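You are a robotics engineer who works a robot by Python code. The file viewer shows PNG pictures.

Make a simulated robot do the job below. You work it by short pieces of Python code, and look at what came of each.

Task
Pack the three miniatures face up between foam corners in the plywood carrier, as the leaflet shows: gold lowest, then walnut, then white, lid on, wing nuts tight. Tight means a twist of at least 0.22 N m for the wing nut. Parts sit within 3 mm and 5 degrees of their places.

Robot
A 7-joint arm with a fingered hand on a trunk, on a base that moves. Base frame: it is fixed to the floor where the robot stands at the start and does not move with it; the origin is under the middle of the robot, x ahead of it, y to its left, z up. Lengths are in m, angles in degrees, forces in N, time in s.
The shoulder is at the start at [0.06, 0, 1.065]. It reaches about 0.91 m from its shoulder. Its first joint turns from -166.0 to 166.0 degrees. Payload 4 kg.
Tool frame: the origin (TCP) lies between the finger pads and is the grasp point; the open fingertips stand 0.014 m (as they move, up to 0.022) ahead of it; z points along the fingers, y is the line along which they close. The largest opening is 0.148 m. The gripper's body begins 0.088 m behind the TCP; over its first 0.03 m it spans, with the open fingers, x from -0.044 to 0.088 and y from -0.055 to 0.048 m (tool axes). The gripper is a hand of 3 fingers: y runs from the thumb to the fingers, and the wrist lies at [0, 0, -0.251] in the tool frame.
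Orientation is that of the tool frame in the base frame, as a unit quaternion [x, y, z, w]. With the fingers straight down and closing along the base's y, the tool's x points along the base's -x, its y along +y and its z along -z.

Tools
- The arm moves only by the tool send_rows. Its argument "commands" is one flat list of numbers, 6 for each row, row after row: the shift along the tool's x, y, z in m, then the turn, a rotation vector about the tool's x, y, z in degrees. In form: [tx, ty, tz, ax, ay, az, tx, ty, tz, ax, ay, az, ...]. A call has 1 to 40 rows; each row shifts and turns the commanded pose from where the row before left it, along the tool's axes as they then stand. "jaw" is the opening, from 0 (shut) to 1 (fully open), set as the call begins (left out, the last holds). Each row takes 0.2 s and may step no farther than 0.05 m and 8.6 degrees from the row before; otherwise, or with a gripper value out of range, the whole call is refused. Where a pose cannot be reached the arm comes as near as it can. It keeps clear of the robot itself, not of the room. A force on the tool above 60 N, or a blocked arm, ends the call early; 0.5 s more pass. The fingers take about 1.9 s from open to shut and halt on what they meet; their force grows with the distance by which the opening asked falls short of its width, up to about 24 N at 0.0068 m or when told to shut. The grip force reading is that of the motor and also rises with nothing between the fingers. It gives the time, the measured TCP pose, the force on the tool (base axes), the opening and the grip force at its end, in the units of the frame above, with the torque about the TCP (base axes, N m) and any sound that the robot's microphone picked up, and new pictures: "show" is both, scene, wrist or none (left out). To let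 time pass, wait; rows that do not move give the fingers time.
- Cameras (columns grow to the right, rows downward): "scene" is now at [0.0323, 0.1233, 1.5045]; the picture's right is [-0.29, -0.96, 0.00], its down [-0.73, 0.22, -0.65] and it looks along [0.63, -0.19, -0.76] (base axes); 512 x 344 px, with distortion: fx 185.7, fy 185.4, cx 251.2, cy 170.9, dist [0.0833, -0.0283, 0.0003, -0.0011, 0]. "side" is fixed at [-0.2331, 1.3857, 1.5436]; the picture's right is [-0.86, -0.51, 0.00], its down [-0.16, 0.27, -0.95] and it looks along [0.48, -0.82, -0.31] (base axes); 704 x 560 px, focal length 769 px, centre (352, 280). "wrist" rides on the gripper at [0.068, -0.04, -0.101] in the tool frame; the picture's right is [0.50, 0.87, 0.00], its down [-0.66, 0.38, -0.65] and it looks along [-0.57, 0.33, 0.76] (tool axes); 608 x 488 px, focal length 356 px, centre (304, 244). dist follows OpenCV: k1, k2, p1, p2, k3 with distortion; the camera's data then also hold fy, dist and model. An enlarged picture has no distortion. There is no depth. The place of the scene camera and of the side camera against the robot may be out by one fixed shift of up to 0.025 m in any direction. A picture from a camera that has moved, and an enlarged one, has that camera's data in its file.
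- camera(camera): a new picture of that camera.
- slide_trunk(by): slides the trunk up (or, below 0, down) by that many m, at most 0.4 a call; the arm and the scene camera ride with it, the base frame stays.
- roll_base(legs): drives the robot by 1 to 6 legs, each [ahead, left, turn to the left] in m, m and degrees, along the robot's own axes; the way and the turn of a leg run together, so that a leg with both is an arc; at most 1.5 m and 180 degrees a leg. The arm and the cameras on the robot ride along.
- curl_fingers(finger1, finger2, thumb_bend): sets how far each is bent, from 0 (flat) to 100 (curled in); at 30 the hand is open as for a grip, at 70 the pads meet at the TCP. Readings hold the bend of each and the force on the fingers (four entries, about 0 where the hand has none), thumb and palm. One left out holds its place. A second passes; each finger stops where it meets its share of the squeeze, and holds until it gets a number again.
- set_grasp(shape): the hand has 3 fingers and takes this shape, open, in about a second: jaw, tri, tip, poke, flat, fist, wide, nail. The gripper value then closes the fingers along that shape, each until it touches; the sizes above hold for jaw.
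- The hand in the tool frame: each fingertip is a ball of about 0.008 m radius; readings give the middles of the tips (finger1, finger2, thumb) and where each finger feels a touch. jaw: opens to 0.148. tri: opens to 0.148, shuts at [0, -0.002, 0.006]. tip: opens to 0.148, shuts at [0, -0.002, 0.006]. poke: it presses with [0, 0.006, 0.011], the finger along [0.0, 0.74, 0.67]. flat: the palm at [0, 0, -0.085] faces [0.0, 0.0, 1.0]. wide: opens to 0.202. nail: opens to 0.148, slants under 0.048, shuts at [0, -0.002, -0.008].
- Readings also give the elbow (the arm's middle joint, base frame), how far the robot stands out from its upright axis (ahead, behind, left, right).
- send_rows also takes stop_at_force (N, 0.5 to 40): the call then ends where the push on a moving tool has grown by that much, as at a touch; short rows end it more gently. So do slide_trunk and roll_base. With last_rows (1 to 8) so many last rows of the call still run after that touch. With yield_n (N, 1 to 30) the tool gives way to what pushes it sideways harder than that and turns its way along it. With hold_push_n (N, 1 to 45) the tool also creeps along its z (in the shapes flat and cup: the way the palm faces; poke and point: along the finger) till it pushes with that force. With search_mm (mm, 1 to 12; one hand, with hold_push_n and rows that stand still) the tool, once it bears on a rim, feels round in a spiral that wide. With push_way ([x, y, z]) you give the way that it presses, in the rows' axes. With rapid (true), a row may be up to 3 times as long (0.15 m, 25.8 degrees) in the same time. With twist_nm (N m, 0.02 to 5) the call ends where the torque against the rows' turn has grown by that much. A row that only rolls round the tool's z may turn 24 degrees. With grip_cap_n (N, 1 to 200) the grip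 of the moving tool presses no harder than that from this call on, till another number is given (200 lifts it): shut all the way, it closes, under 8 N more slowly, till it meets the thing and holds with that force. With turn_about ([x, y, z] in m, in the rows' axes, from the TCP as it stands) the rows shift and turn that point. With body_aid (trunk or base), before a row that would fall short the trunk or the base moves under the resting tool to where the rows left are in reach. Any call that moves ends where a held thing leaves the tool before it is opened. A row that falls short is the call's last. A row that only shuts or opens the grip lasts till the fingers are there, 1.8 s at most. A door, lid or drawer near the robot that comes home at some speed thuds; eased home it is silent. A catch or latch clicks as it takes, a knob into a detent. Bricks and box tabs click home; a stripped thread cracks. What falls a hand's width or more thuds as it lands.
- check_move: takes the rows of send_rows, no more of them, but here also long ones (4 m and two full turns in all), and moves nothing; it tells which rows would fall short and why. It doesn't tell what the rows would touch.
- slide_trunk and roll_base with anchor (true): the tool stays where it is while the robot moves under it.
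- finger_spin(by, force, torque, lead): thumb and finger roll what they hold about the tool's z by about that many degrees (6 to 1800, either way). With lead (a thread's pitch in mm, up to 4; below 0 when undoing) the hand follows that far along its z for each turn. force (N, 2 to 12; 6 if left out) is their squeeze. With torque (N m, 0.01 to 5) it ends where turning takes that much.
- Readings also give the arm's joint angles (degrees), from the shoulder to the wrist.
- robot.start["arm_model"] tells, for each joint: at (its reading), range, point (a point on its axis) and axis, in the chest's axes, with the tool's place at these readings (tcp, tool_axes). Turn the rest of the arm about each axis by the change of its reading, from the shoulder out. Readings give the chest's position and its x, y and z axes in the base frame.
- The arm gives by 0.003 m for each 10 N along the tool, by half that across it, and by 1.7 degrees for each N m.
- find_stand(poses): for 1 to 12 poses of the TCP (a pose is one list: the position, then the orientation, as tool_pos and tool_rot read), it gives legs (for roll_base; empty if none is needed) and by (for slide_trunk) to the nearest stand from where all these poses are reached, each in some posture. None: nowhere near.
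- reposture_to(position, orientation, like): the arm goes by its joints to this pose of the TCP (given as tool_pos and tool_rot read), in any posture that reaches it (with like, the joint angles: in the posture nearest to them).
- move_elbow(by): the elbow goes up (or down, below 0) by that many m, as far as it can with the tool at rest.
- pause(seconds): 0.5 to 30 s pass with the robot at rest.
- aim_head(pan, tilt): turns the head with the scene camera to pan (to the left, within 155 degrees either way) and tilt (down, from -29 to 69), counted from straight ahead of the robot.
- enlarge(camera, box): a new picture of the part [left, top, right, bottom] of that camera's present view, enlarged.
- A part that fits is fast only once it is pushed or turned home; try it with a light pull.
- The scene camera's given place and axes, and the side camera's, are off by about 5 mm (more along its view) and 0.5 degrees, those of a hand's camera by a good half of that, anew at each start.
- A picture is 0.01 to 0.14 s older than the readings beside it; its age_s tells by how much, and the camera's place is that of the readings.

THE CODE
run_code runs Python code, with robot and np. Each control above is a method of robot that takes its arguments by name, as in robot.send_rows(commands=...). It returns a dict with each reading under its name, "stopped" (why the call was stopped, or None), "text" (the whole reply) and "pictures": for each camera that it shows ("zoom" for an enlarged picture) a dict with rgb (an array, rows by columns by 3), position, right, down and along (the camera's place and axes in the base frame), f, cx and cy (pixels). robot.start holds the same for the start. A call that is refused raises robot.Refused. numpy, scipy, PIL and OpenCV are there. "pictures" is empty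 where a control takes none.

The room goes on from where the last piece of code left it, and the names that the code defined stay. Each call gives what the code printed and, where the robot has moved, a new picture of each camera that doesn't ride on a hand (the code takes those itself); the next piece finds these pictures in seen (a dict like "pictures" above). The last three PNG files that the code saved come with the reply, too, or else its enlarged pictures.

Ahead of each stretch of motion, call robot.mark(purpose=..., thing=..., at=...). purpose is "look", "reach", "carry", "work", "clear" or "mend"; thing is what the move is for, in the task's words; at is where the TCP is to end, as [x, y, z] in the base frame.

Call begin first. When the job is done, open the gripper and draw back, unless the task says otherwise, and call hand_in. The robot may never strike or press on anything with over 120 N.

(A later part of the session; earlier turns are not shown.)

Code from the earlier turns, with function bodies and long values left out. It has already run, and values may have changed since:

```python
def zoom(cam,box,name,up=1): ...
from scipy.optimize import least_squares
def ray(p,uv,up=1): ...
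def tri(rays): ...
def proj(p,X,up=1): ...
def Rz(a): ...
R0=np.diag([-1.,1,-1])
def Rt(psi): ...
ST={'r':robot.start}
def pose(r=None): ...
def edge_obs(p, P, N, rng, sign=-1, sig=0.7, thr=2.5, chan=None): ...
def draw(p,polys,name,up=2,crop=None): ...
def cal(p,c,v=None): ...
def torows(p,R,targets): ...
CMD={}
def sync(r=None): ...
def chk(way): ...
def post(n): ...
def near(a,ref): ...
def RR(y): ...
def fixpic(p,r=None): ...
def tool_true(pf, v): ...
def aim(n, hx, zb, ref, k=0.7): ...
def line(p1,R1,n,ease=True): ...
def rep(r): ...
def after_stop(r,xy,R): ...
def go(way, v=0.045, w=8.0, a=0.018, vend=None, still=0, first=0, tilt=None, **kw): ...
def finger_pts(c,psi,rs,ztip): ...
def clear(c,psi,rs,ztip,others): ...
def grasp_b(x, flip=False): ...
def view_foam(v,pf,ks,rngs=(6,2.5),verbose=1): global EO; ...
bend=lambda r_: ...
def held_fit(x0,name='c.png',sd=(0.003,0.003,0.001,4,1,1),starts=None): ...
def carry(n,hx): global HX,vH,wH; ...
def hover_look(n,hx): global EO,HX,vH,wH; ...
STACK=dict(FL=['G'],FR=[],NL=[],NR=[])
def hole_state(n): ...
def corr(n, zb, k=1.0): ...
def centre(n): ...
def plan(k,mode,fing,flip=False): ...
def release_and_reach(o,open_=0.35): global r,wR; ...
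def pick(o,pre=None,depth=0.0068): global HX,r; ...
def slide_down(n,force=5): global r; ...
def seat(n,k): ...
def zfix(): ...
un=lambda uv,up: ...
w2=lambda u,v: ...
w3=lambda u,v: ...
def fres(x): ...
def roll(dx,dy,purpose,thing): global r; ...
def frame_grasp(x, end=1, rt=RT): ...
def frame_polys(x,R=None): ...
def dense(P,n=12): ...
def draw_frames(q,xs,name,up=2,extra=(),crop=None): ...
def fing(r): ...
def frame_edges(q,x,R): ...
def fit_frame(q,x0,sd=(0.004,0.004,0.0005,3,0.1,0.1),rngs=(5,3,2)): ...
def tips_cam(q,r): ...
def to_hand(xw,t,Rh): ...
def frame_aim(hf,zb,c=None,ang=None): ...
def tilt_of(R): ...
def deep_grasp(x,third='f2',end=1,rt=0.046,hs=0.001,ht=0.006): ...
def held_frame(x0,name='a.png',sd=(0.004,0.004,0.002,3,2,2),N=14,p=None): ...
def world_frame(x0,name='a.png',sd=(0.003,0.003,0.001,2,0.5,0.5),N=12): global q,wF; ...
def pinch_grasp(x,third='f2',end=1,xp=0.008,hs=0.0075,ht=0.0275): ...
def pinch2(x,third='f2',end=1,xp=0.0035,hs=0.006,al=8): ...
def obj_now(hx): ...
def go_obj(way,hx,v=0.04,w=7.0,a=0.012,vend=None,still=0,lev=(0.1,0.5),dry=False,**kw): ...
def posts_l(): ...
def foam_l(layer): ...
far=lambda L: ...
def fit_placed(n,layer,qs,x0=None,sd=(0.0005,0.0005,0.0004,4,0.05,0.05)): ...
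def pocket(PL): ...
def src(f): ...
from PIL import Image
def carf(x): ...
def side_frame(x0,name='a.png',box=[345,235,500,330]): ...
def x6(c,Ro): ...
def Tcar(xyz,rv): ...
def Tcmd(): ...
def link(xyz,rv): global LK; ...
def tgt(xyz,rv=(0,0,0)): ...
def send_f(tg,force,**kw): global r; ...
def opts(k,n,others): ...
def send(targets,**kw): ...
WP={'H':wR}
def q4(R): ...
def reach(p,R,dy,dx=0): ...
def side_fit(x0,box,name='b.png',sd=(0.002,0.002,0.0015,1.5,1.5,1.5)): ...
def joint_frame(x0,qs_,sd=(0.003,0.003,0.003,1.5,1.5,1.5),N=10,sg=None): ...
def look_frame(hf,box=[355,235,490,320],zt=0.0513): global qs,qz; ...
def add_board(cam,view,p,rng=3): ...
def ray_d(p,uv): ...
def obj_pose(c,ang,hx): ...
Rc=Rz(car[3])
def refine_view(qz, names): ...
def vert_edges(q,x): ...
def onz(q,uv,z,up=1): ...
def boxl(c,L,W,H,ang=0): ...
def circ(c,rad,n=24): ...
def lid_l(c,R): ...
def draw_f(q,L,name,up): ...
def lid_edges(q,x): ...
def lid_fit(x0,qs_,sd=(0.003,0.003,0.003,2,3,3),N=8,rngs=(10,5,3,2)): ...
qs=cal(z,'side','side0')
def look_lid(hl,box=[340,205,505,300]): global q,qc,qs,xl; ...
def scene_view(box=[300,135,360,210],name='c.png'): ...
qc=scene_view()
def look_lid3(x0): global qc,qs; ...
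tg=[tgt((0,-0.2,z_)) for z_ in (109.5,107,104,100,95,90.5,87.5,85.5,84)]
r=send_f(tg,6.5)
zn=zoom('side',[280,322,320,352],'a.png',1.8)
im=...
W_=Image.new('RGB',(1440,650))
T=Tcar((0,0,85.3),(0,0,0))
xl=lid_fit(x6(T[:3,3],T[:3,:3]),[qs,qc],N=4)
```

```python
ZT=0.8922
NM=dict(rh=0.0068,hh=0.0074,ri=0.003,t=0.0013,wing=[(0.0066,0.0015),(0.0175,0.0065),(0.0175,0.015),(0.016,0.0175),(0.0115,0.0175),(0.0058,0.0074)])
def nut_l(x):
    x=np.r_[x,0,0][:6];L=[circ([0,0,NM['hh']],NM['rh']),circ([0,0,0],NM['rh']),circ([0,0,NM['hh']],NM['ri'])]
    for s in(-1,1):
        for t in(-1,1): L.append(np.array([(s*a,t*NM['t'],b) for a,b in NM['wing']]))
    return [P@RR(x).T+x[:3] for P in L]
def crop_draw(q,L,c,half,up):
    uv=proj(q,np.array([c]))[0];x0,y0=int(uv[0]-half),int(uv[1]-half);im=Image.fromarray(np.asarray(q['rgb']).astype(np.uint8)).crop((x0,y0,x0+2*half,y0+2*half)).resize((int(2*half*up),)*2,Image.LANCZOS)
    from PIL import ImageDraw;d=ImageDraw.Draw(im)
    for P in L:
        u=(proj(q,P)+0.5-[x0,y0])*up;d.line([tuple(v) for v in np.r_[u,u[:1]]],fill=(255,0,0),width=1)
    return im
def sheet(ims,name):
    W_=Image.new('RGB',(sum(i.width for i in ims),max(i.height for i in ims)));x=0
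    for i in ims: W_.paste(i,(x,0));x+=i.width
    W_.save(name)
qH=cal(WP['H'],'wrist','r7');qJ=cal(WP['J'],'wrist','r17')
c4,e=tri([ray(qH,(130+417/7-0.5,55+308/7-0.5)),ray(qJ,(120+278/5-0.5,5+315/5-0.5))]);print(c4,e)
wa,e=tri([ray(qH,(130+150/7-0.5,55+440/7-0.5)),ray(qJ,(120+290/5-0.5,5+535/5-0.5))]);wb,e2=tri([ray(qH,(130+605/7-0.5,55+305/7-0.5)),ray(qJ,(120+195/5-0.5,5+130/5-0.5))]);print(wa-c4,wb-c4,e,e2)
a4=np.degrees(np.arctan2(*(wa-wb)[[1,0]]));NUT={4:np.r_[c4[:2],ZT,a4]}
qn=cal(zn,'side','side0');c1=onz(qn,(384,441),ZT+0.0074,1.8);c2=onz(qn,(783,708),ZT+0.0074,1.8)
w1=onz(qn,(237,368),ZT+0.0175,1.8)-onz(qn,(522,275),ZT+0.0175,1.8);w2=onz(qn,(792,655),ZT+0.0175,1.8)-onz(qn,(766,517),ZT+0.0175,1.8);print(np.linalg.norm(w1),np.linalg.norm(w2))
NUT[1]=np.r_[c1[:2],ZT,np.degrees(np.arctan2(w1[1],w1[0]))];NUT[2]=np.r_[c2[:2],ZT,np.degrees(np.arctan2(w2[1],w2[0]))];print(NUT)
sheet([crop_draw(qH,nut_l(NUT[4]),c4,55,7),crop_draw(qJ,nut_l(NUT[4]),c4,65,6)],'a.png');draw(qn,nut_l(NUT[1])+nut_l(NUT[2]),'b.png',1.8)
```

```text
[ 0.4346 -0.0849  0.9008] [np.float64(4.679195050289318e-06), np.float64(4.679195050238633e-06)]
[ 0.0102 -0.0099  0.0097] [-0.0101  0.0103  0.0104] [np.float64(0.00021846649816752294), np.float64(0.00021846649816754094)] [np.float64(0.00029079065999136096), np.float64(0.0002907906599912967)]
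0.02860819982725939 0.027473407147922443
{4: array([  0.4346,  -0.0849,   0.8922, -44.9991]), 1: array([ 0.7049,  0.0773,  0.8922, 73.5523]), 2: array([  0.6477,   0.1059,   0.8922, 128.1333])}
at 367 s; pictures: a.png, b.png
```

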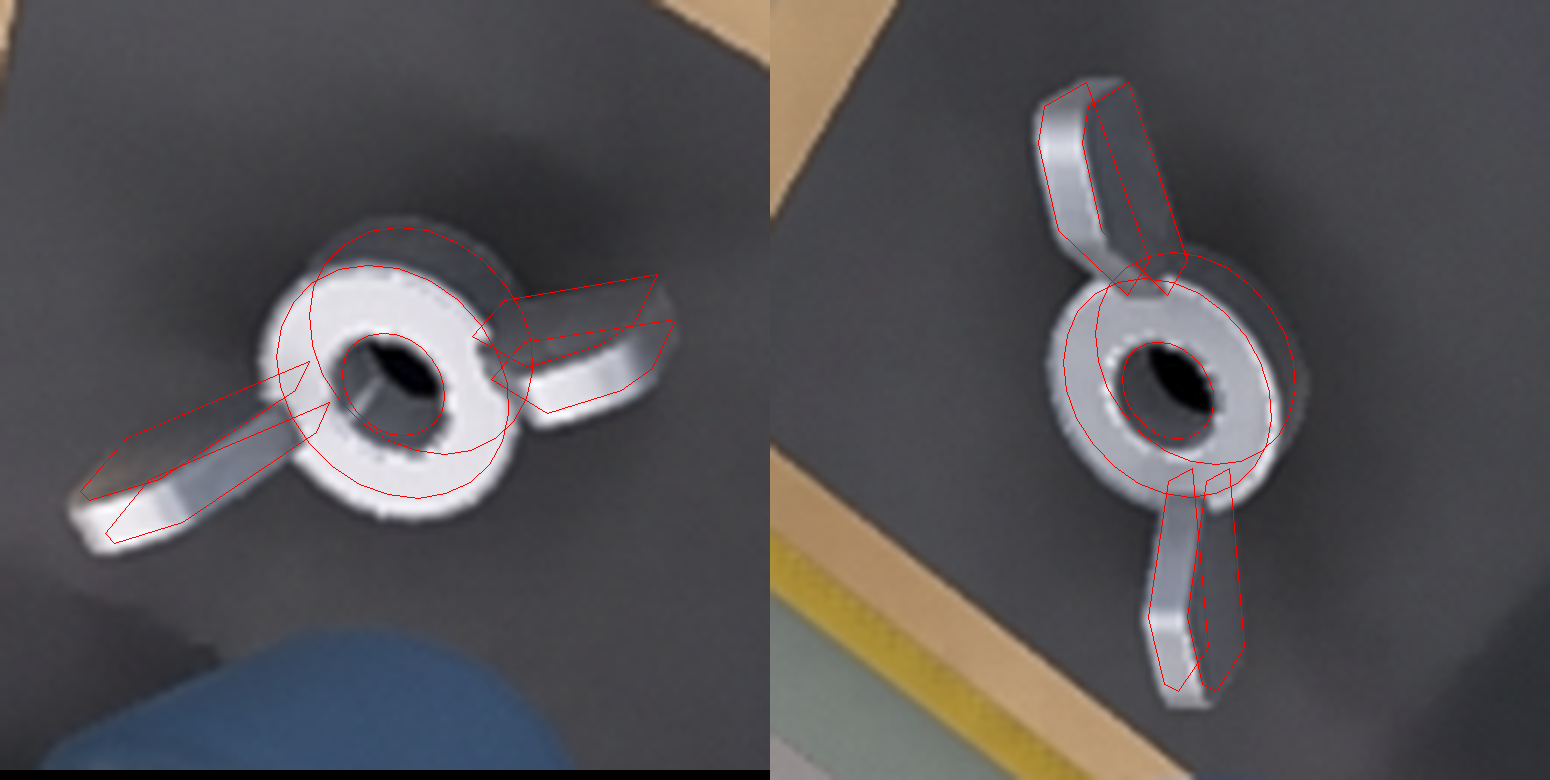

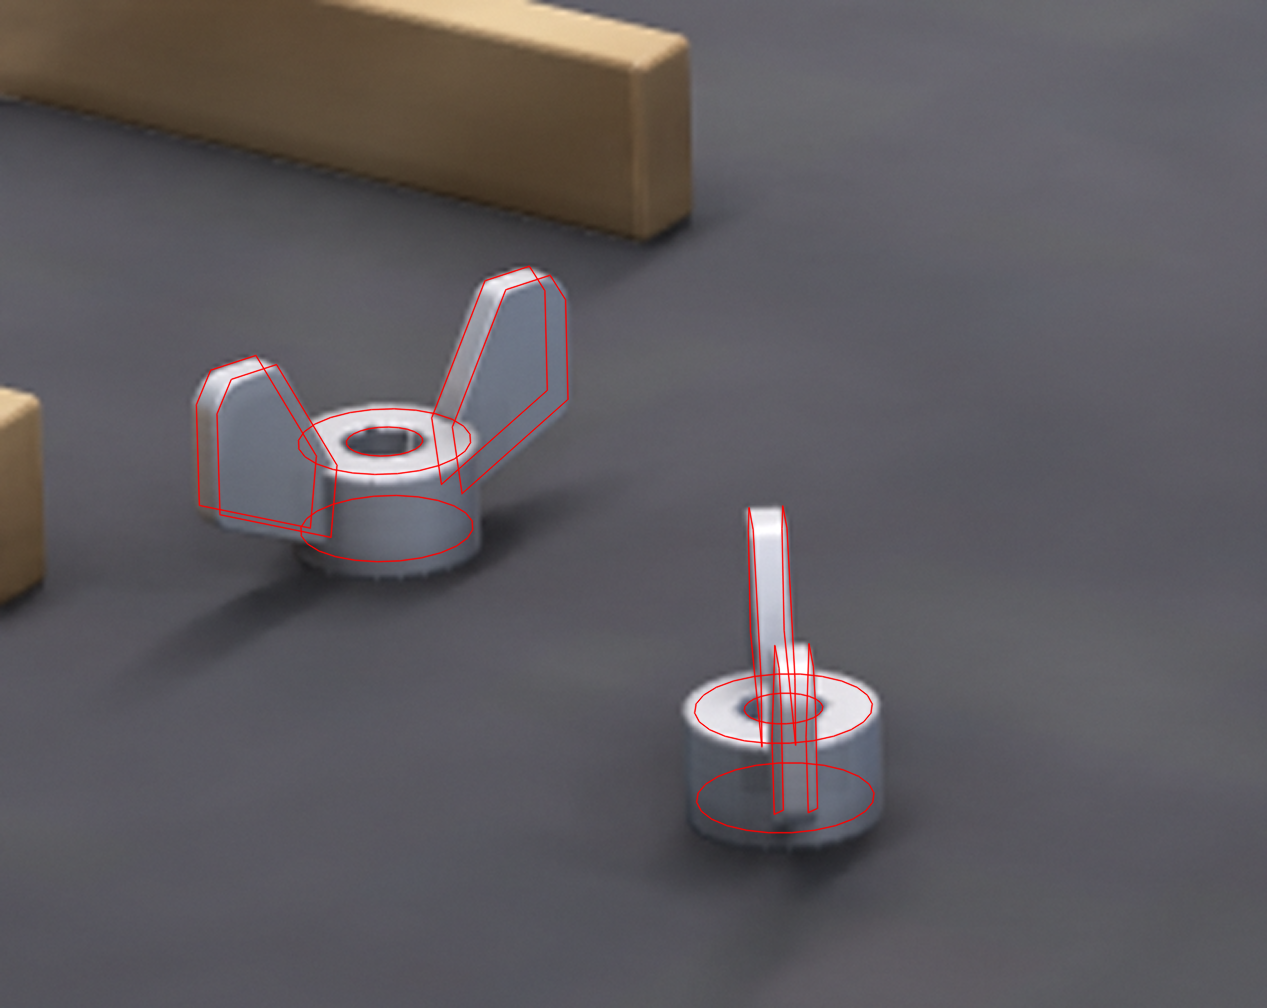

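```python
ZT=0.8925
NM=dict(rh=0.0075,hh=0.0083,ri=0.0033,t=0.0015,wing=[(0.0073,0.0016),(0.018,0.0066),(0.018,0.0158),(0.0163,0.0183),(0.0118,0.0183),(0.0063,0.0083)])
c1=onz(qn,(384,441),ZT+0.0083,1.8);c2=onz(qn,(783,708),ZT+0.0083,1.8);NUT[1][:3]=np.r_[c1[:2],ZT];NUT[2][:3]=np.r_[c2[:2],ZT];NUT[4][2]=ZT
def nut_edges(q,x):
    R=RR(x);c=R.T@(q['position']-x[:3]);out=[];az=np.arctan2(c[1],c[0])
    for t in np.linspace(0,2*np.pi,40,endpoint=False):
        cs,sn=np.cos(t),np.sin(t)
        if abs(sn)>0.35:
            out.append([NM['rh']*cs*0.985,NM['rh']*sn*0.985,NM['hh']-0.0002,cs,sn,0])
            if np.cos(t-az)>0.3: out.append([NM['rh']*cs*0.985,NM['rh']*sn*0.985,0.0002,cs,sn,0])
    for t in np.linspace(0,2*np.pi,20,endpoint=False): out.append([NM['ri']*np.cos(t),NM['ri']*np.sin(t),NM['hh'],np.cos(t),np.sin(t),0])
    W=np.array(NM['wing'])
    for s in(-1,1):
        for t in(-1,1):
            for i in (0,1,3,4):
                a,b=W[i],W[i+1];n2=np.array([b[1]-a[1],a[0]-b[0]]);n2/=np.linalg.norm(n2);nE=np.array([s*n2[0],0,n2[1]]);nF=np.array([0,t,0.])
                for u in np.linspace(0.15,0.85,4):
                    P=np.array([s*(a[0]+(b[0]-a[0])*u),t*NM['t'],a[1]+(b[1]-a[1])*u]);v=c-P;v/=np.linalg.norm(v);fe,ff=nE@v,nF@v
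                    if fe>0.1 or ff>0.1:
                        d=np.array([s*(b[0]-a[0]),0,b[1]-a[1]]);n=np.cross(d,v);n/=np.linalg.norm(n);out.append([*P,*n])
    return np.array(out)
def nut_fit(x0,qs_,sd=(0.002,0.002,0.0005,6,0.3,0.3),N=10,rngs=(10,6,4,3),jit=(0.001,0.001,0.0002,3,0.1,0.1),mask=None):
    best=None;rs=np.random.RandomState(3);x0=np.r_[x0,0,0][:6].astype(float)
    for k in range(N):
        x=x0+(rs.randn(6)*jit if k else 0)
        for rng in rngs:
            O=[]
            for q_ in qs_:
                R=RR(x);E=nut_edges(q_,x)
                if mask: E=E[mask(E)]
                O.append((q_,E)+edge_obs(q_,E[:,:3]@R.T+x[:3],E[:,3:6]@R.T,rng,sign=0,sig=1.2,thr=2))
            def f(y):
                R=RR(y);return np.r_[np.concatenate([((proj(q_,E[:,:3]@R.T+y[:3])-qq)*nn).sum(1)[ok] for q_,E,qq,nn,ok in O])/1.2,(y-x0)/np.array(sd)]
            s=least_squares(f,x,loss='cauchy',f_scale=max(1,rng/4),x_scale=[1e-3]*3+[1]*3);x=s.x
        sc=(1/(1+s.fun[:-6]**2)).sum()
        if best is None or sc>best[0]: best=(sc,x.copy(),sum(len(o[1]) for o in O))
    x=best[1];print('nut',np.round(x[:3]*1000,2),np.round(x[3:],1),round(best[0]),'/',best[2]);return x
RW=0.0165
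def nut_grip(x,psi): return x[:3]+Rz(psi+30)@[RW,0,0]+[0,0,0.018]
k_=4;psi=near(NUT[4][3]-30,-90);g=nut_grip(NUT[4],psi);print(g,psi)
p0=CMD['p']=np.array(ST['r']['tool_pos'])-[0,0,0.002];y0=CMD['y']=near(CMD['y'],-200)
robot.mark(purpose='clear',thing='lid',at=[float(p0[0]),float(p0[1]),1.06])
r=send(line(p0+[0,0,0.02],CMD['R'],2));rep(r);fing(r)
zoom('side',[340,205,505,330],'b.png',1.6)
robot.mark(purpose='reach',thing='wing nut',at=[float(v) for v in g])
way=[(p0[0],p0[1],1.065,y0+5,0.02),(g[0]+0.03,g[1]-0.05,1.04,psi-15,0.08),(g[0],g[1],0.98,psi,0.02),(g[0],g[1],g[2]+0.03,psi)];chk(way)
r=go(way,jaw=0.18,grip_cap_n=10,still=1);fing(r)
def wzoom(c,half=70):
    p=fixpic(robot.camera(camera='wrist')['pictures']['wrist']);u=proj(cal(p,'wrist'),np.array([c]))[0];u=np.clip(u,[half*1.25,half],[607-half*1.25,487-half])
    return fixpic(robot.enlarge(camera='wrist',box=[int(u[0]-half*1.25),int(u[1]-half),int(u[0]+half*1.25),int(u[1]+half)])['pictures']['zoom'])
wz=wzoom(NUT[4][:3]+[0,0,0.009]);q=cal(wz,'wrist');xn=nut_fit(NUT[4],[q]);draw(q,nut_l(xn),'a.png',1.6)
```

```text
[ 0.4463 -0.0966  0.9105] -74.99907563394626
t 367.7 stop None p [ 0.6053 -0.3963  1.0334] err [ 2.9  3.2 -4.9] rot [ 0.09 -0.09  0.19] F [-0.2, 0.5, 0.8] T [0.02, -0.04, 0.0] gap 0.0 ff [0.0, 0.0, 0.0, 0.0, 0.0, 0.0]
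bend [80.0, 75.0, 81.0] r [0.014, 0.0087, 0.0045] [[-0.012, -0.0073, -0.0052], [0.0065, 0.0058, 0.0008], [0.0, -0.0045, 0.005]] ff [0.0, 0.0, 0.0, 0.0, 0.0, 0.0] None
every row is in reach
fingertips at the last pose, as now bent (base frame): [[0.447, -0.105, 0.94], [0.455, -0.089, 0.932], [0.444, -0.094, 0.93]]
t 373.2 stop None p [ 0.449  -0.0931  0.9334] err [ 2.7  3.5 -7.1] rot [0.46 0.22 0.11] F [0.0, -0.5, 0.7] T [0.01, -0.02, 0.03] gap 0.0266 ff [0.1, 0.0, 0.0, 0.0, 0.1, 0.0]
bend [63.0, 63.0, 62.0] r [0.0208, 0.0209, 0.0222] [[0.0183, 0.0099, 0.0056], [-0.0181, 0.0104, 0.0062], [0.0001, -0.0222, 0.0061]] ff [0.1, 0.0, 0.0, 0.0, 0.1, 0.0] None
nut [434.74 -83.58 893.64] [-45.5   0.1   0.2] 76 / 101
at 373 s; pictures: scene, side, b.png, a.png
```

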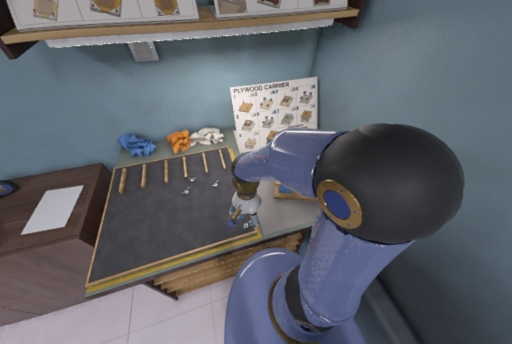

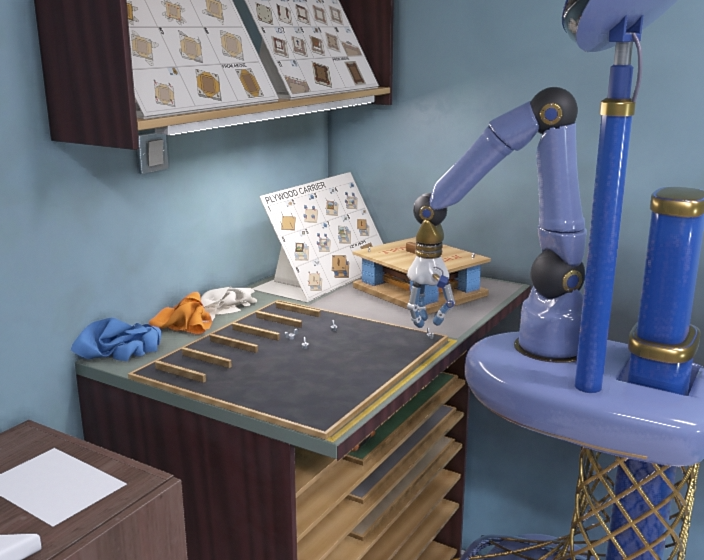

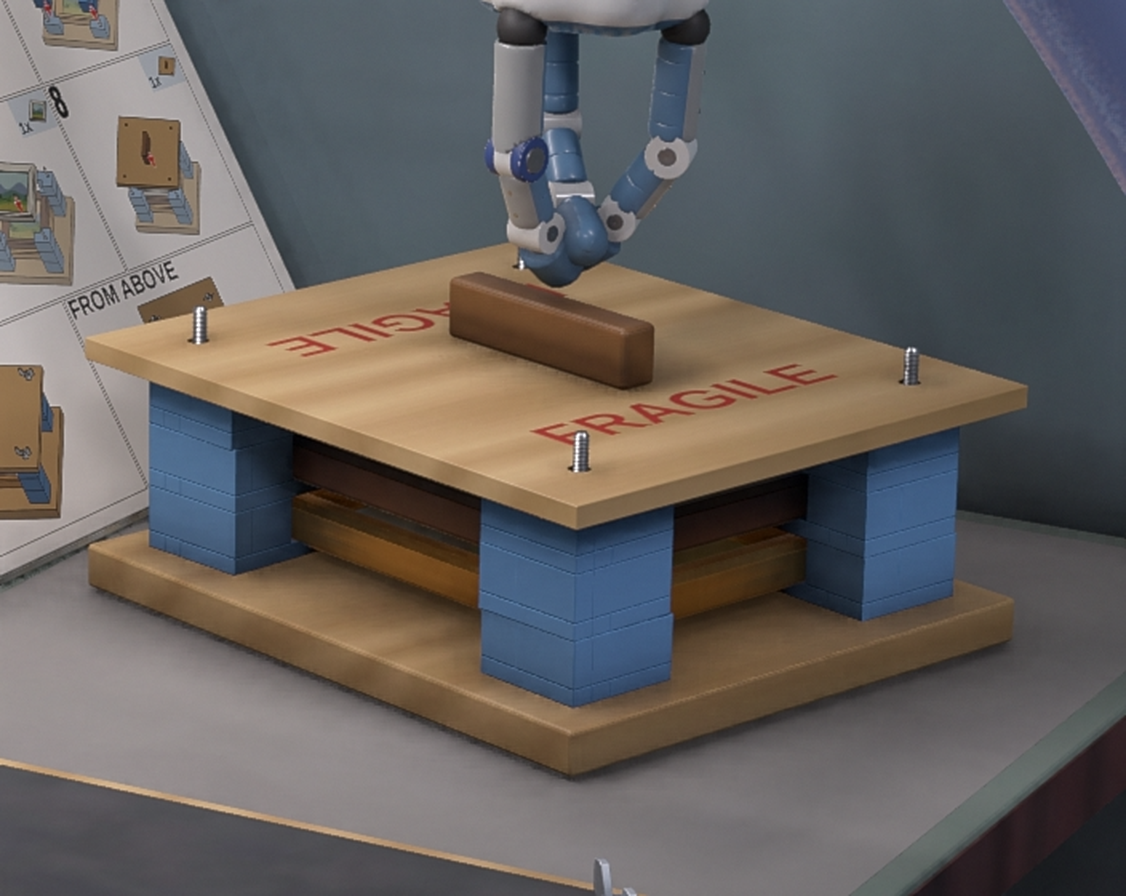

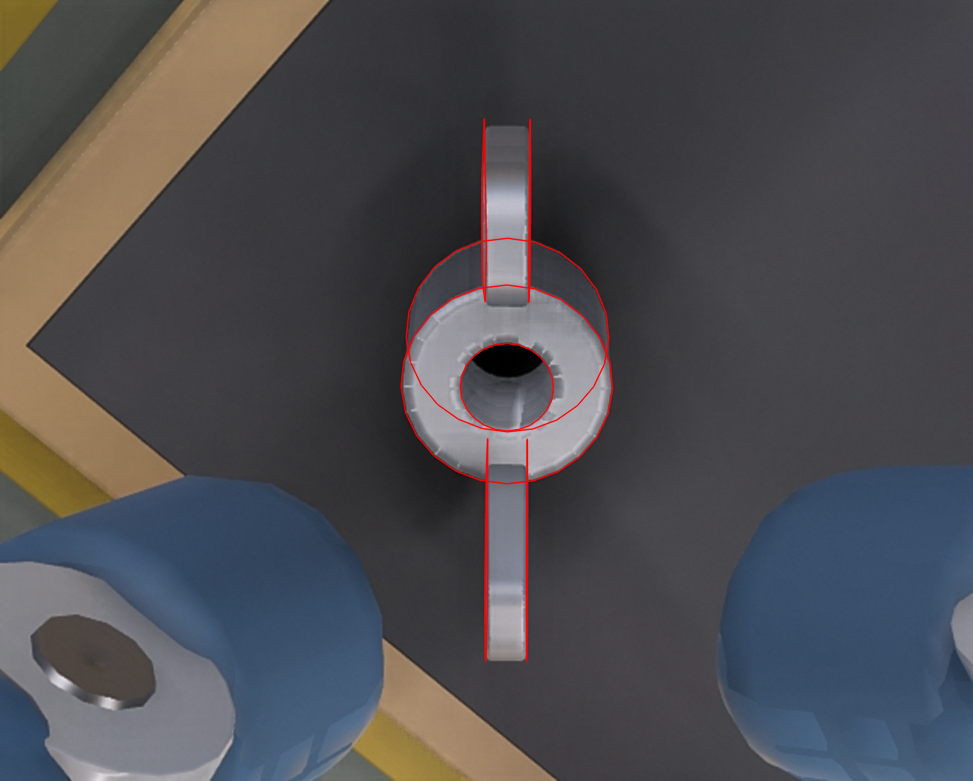

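```python
sync();CMD['y']=near(CMD['y'],-75)
xn=nut_fit(np.r_[xn[:2],ZT+0.0004,xn[3]],[q],sd=(0.002,0.002,0.0001,6,0.1,0.1),N=3);psi=near(xn[3]-30,CMD['y']);g=nut_grip(xn,psi)
r=send(line(g,Rt(psi),4)+[(g,Rt(psi))]);rep(r)
def tips_in(x,r): p,R=pose(r);return np.round((p+np.array(r['fingertips'])@R.T-x[:3])@RR(x)*1000,1)
wz=wzoom(xn[:3]+[0,0,0.009]);q=cal(wz,'wrist');xn2=nut_fit(xn,[q],sd=(0.002,0.002,0.0008,6,0.1,0.1),N=4);draw(q,nut_l(xn2),'a.png',1.6);print(tips_in(xn2,r))
zs=zoom('side',[405,300,460,345],'b.png',1.4)
```

```text
nut [434.99 -83.82 892.94] [-45.5   0.    0. ] 74 / 101
t 374.2 stop None p [ 0.4464 -0.0953  0.914 ] err [-0.2  0.3  3.1] rot [-0.21 -0.27  0.13] F [-0.1, 0.1, 0.0] T [0.0, 0.03, 0.01] gap 0.0266 ff [0.0, 0.0, 0.0, 0.0, 0.0, 0.1]
nut [434.85 -83.87 894.78] [-45.4   0.    0. ] 65 / 93
[[  5.4  17.9  13.6]
 [ 37.2   0.2  13.2]
 [  5.1 -19.   13.1]]
at 374 s; pictures: scene, side, a.png, b.png
```

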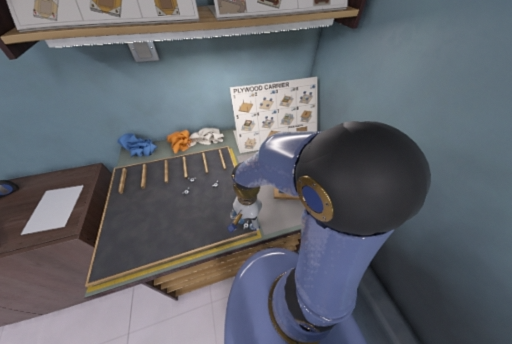

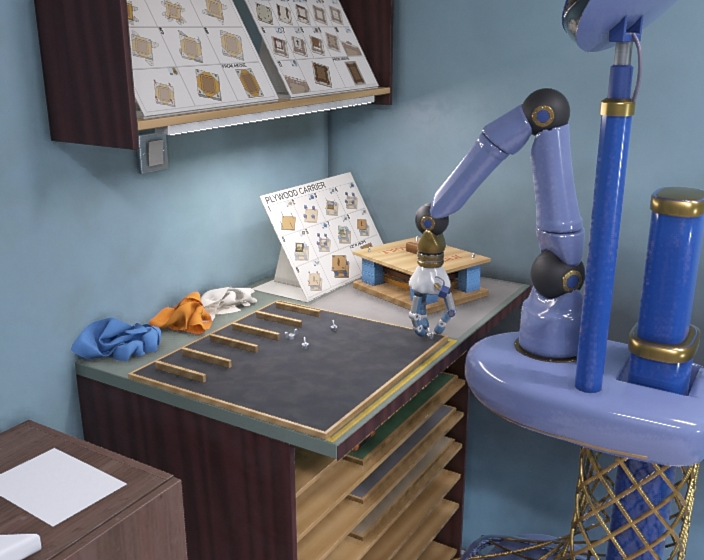

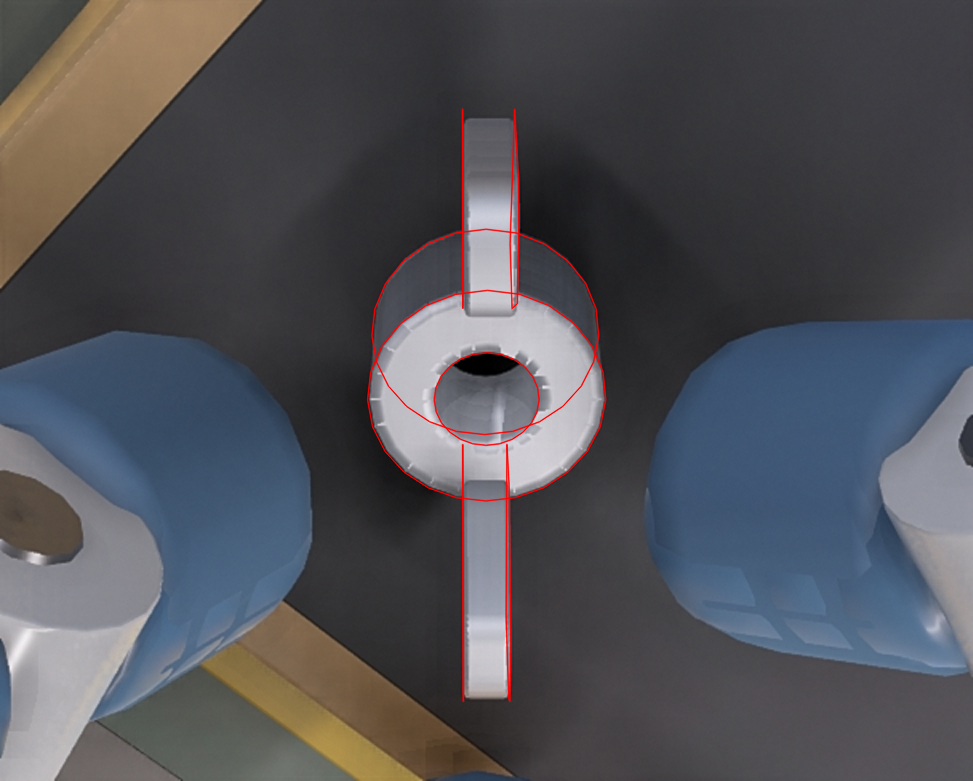

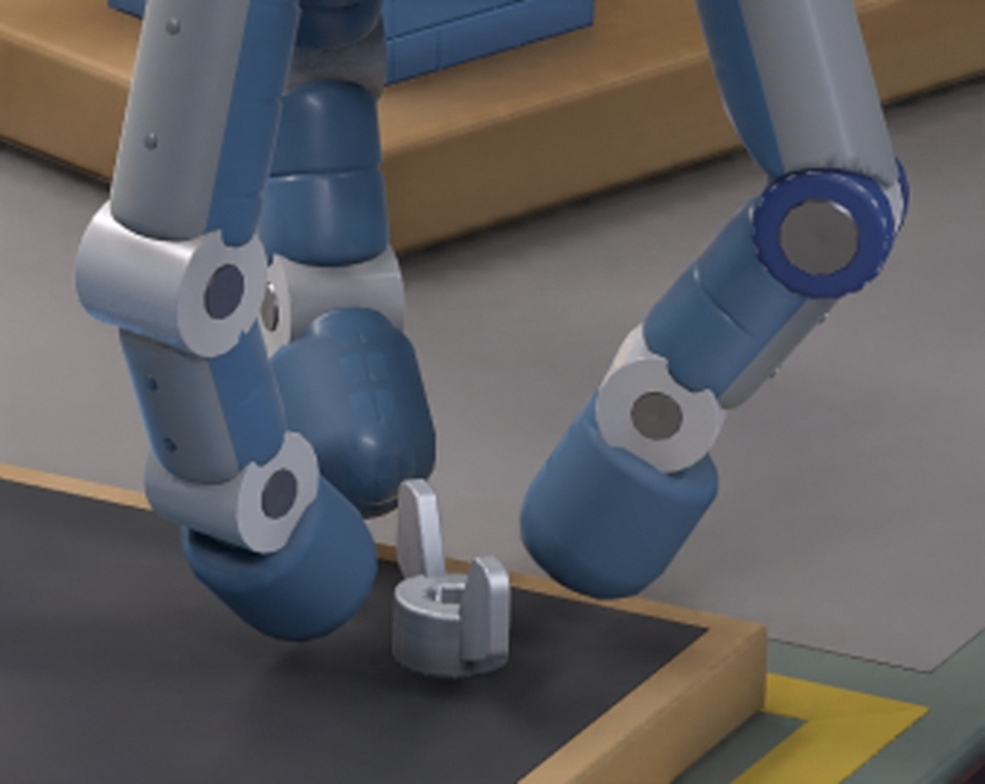

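```python
qs=cal(zs,'side','side0');p,R=pose();T_=p+np.array(r['fingertips'])@R.T
def ball(q,c,rad=0.008): t=np.linspace(0,2*np.pi,30,endpoint=False);return c+rad*(np.outer(np.cos(t),q['right'])+np.outer(np.sin(t),q['down']))
draw(qs,nut_l(np.r_[xn2[:2],ZT,xn2[3]])+[ball(qs,t) for t in T_],'b.png',1.6);print(T_)
```

```text
[[ 0.4514 -0.0751  0.9083]
 [ 0.4611 -0.1102  0.9079]
 [ 0.4249 -0.1008  0.9078]]
at 374 s; pictures: b.png
```

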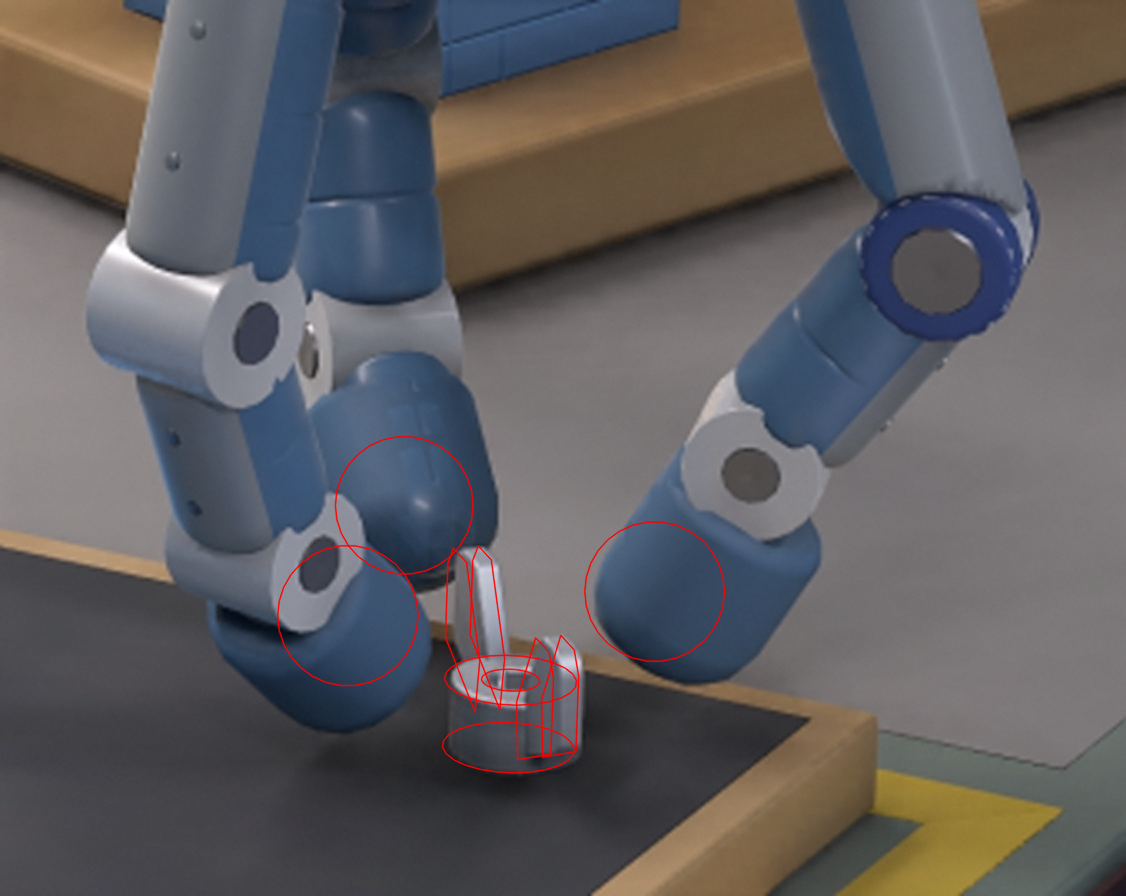

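```python
g2=CMD['p']+Rz(psi+30)@[0.0004,0,0]+[0,0,-0.002];r=send([(g2,CMD['R'])]*2);rep(r)
r=robot.curl_fingers(finger1=69.6,finger2=69.3,thumb_bend=69.6);ST['r']=r;fing(r);rep(r)
wz=wzoom(xn[:3]+[0,0,0.009]);q=cal(wz,'wrist');xn3=nut_fit(xn2,[q],sd=(0.002,0.002,0.0008,6,3,3),N=6);draw(q,nut_l(xn3),'a.png',1.6);print(tips_in(xn3,r))
zs=zoom('side',[405,300,460,345],'b.png',1.4)
```

```text
t 374.8 stop None p [ 0.4457 -0.0961  0.9102] err [-1.1 -0.2  1.3] rot [-0.21 -0.27  0.13] F [-0.2, 0.0, 0.3] T [0.01, -0.03, 0.03] gap 0.0266 ff [0.0, 0.0, 0.0, 0.1, 0.1, 0.0]
bend [68.0, 69.0, 69.0] r [0.0101, 0.0102, 0.0098] [[0.0086, 0.0053, 0.0064], [-0.0089, 0.005, 0.0064], [-0.0003, -0.0098, 0.0059]] ff [0.3, 0.0, 0.1, 0.1, 0.2, 0.0] [[0.0091, -0.001, 0.0082], None, None]
t 376.1 stop None p [ 0.4458 -0.096   0.9103] err [-1.  -0.1  1.4] rot [-0.21 -0.27  0.13] F [0.9, -0.9, 0.2] T [-0.01, -0.01, 0.03] gap 0.0031 ff [0.3, 0.0, 0.1, 0.1, 0.2, 0.0]
nut [433.82 -84.42 892.86] [-43.8   1.5   1.7] 59 / 94
[[11.7  8.9 11.5]
 [26.5 -0.5 12.1]
 [11.4 -8.6 11.9]]
at 376 s; pictures: scene, side, a.png, b.png
```

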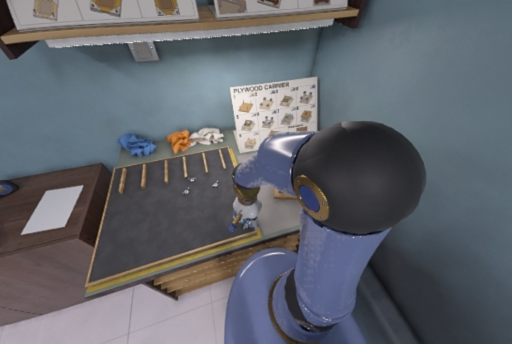

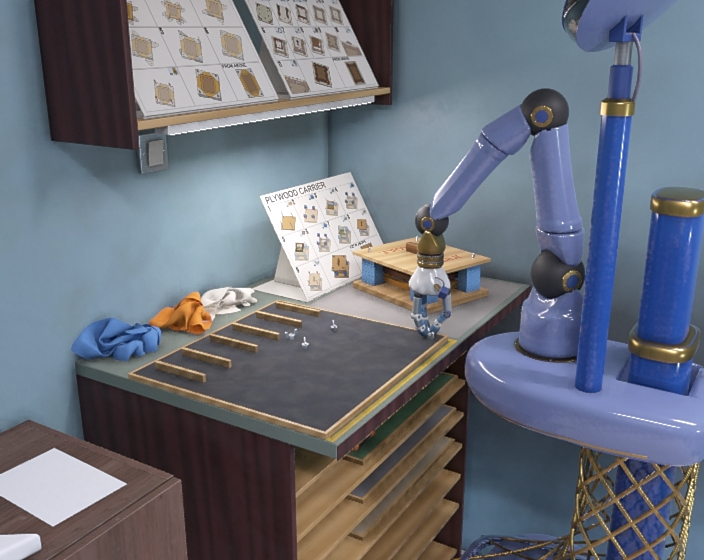

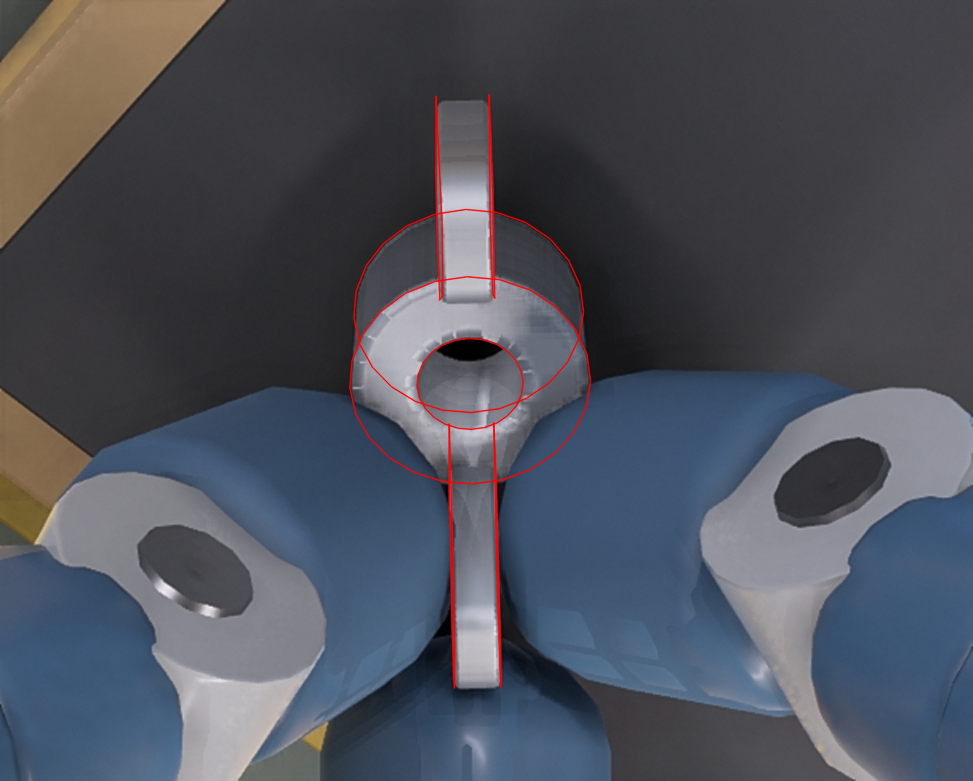

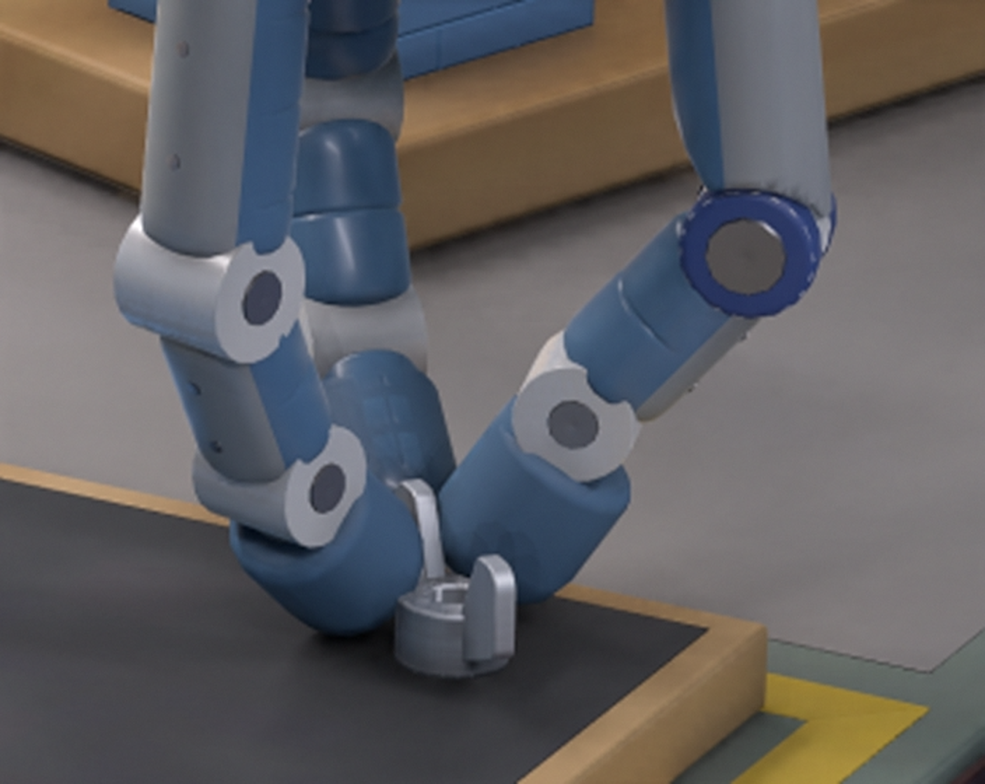

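```python
r=robot.curl_fingers(finger1=71.6,finger2=70.4,thumb_bend=71.6);ST['r']=r;fing(r);rep(r)
wz=wzoom(xn[:3]+[0,0,0.009]);q=cal(wz,'wrist');xn3=nut_fit(xn3,[q],sd=(0.002,0.002,0.0008,6,3,3),N=6);draw(q,nut_l(xn3),'a.png',1.6);print(tips_in(xn3,r))
zs=zoom('side',[405,300,460,345],'b.png',1.4)
```

```text
bend [70.0, 70.0, 70.0] r [0.0099, 0.009, 0.0066] [[0.0084, 0.0053, 0.0063], [-0.0073, 0.0052, 0.0063], [-0.0003, -0.0066, 0.0043]] ff [5.9, 3.7, 0.0, 0.0, 6.4, 0.1] [[0.0056, 0.0003, 0.0048], [-0.0014, 0.0009, 0.0055], [0.0014, -0.002, 0.0064]]
t 377.1 stop None p [ 0.4458 -0.096   0.9102] err [-1.  -0.1  1.3] rot [-0.21 -0.27  0.13] F [-0.8, 0.3, -0.1] T [-0.01, 0.0, 0.04] gap 0.0 ff [5.9, 3.7, 0.0, 0.0, 6.4, 0.1]
nut [434.48 -84.37 893.13] [-43.9   1.2   1.6] 54 / 94
[[11.5  8.3 11.2]
 [24.8  0.1 11.7]
 [12.6 -6.4 13.2]]
at 377 s; pictures: scene, side, a.png, b.png
```

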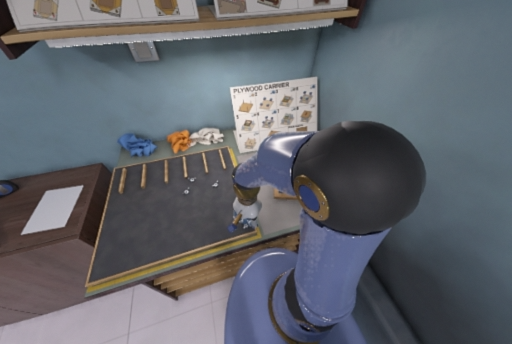

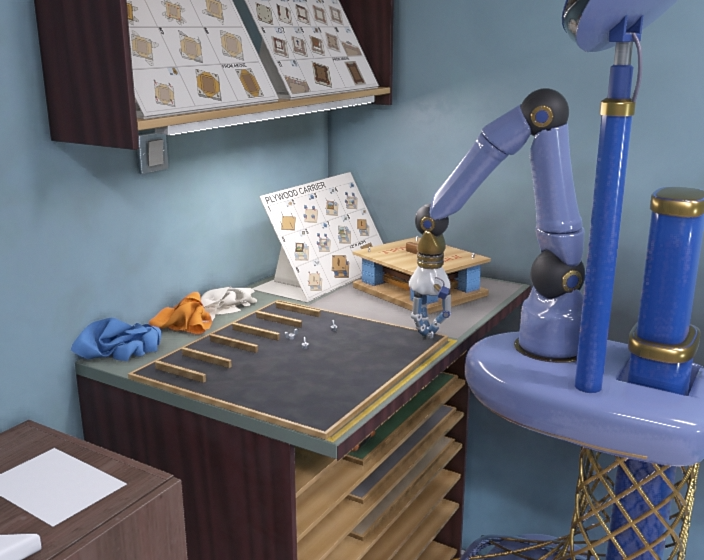

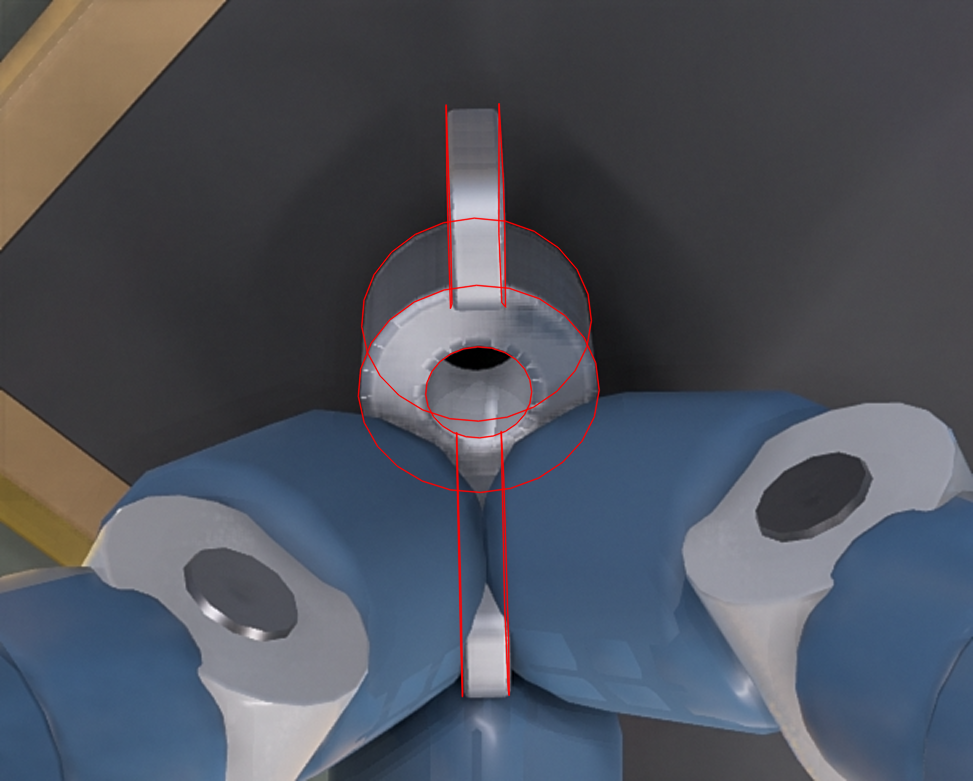

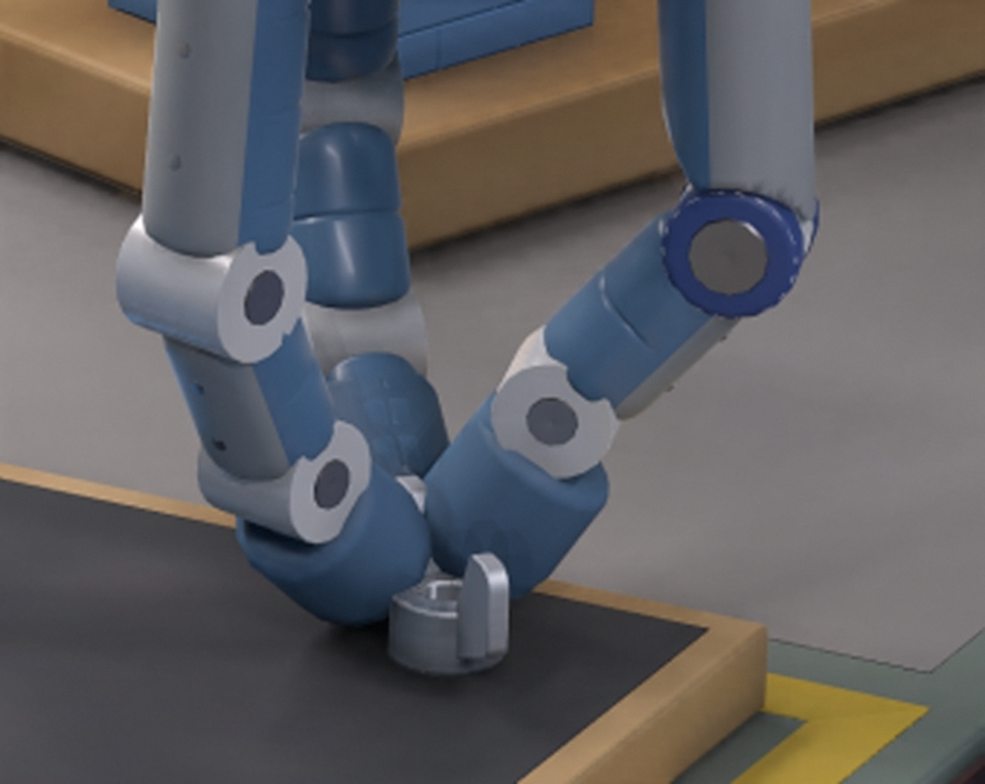

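```python
p,R=pose();HN=to_hand(xn3,p,R@R0);HN[4:]*=0.5;print(HN)
n='NL';P=post(n);psi0=22.0;a0=psi0+HN[3];c,Ro=obj_now(HN);ya=near(np.degrees(np.arctan2(Ro[1,0],Ro[0,0])),CMD['y']+HN[3]);print(ya,a0)
p1,R1=obj_pose(P+[0,0,0.008],a0,HN)
seq=[obj_pose(np.r_[c[:2],1.0],ya+30,HN),(p1,R1)]+[obj_pose(P,a0-d,HN) for d in range(0,331,30)]
print(robot.check_move(commands=torows(CMD['p'],CMD['R'],seq))['text'])
robot.mark(purpose='carry',thing='wing nut',at=[float(v) for v in p1-[0,0,0.01]])
way=[(c[0],c[1],0.95,ya+5,0.03),(c[0]+0.02,c[1]-0.04,1.035,ya+50,0.05),(P[0],P[1],1.035,a0,0.018),(P[0],P[1],P[2]+0.009,a0)]
r=go_obj(way,HN,w=8.0,vend=0.006,still=1);fing(r);print(r['joint angles'],r['text'].split('joints allow')[1][:60])
def stud_l(n): P=post(n);return [circ(P-[0,0,0.0015],0.003),circ(P,0.0017),circ(P-[0,0,0.0138],0.003)]
def side_box(c,half=22):
    u=proj(cal(robot.camera(camera='side')['pictures']['side'],'side','side0'),np.array([c]))[0];return [int(u[0]-half*1.25),int(u[1]-half),int(u[0]+half*1.25),int(u[1]+half)]
p,R=pose();xm=x6(p+R@R0@HN[:3],R@R0@RR(HN));print('readings',np.round((xm[:3]-P)*1000,1))
wz=wzoom(xm[:3],80);q=cal(wz,'wrist');xn=nut_fit(xm,[q],sd=(0.001,0.001,0.001,4,2,2),N=6);draw(q,nut_l(xn)+stud_l(n),'a.png',1.8)
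qs=cal(robot.enlarge(camera='side',box=side_box(P+[0,0,0.012]))['pictures']['zoom'],'side','side0');draw(qs,nut_l(xn)+stud_l(n),'b.png',1.6)
```

```text
[-0.0142 -0.0081 -0.017  31.4328 -0.7281  0.8979]
-44.06673290853649 53.43278572644138
every row is in reach
fingertips at the last pose, as now bent (base frame): [[0.53, -0.256, 1.015], [0.539, -0.244, 1.015], [0.544, -0.257, 1.016]]
t 381.5 stop None p [ 0.5461 -0.2565  1.0285] err [-0.9 -0.7  2.4] rot [-0.36 -0.36 -0.33] F [0.4, -0.8, -0.2] T [-0.01, 0.01, 0.02] gap 0.0 ff [5.7, 3.3, 0.0, 0.0, 6.7, 0.0]
bend [69.0, 70.0, 69.0] r [0.009, 0.0082, 0.0066] [[0.0083, 0.0036, 0.0052], [-0.0072, 0.0039, 0.0052], [-0.0003, -0.0066, 0.0043]] ff [5.7, 3.3, 0.0, 0.0, 6.7, 0.0] [[0.005, -0.0002, 0.0052], [-0.0014, -0.0001, 0.0058], [0.0014, -0.002, 0.0049]]
[-45.0, 14.8, -69.0, 110.9, 16.5, 64.1, -142.7]  a turn about the tool's z of: [360.0, -30.0]
trunk travel l
readings [-0.8 -0.7 11.4]
nut [ 535.92 -269.45 1010.78] [55.2 -0.9 -1.7] 50 / 94
at 382 s; pictures: scene, side, a.png, b.png
```

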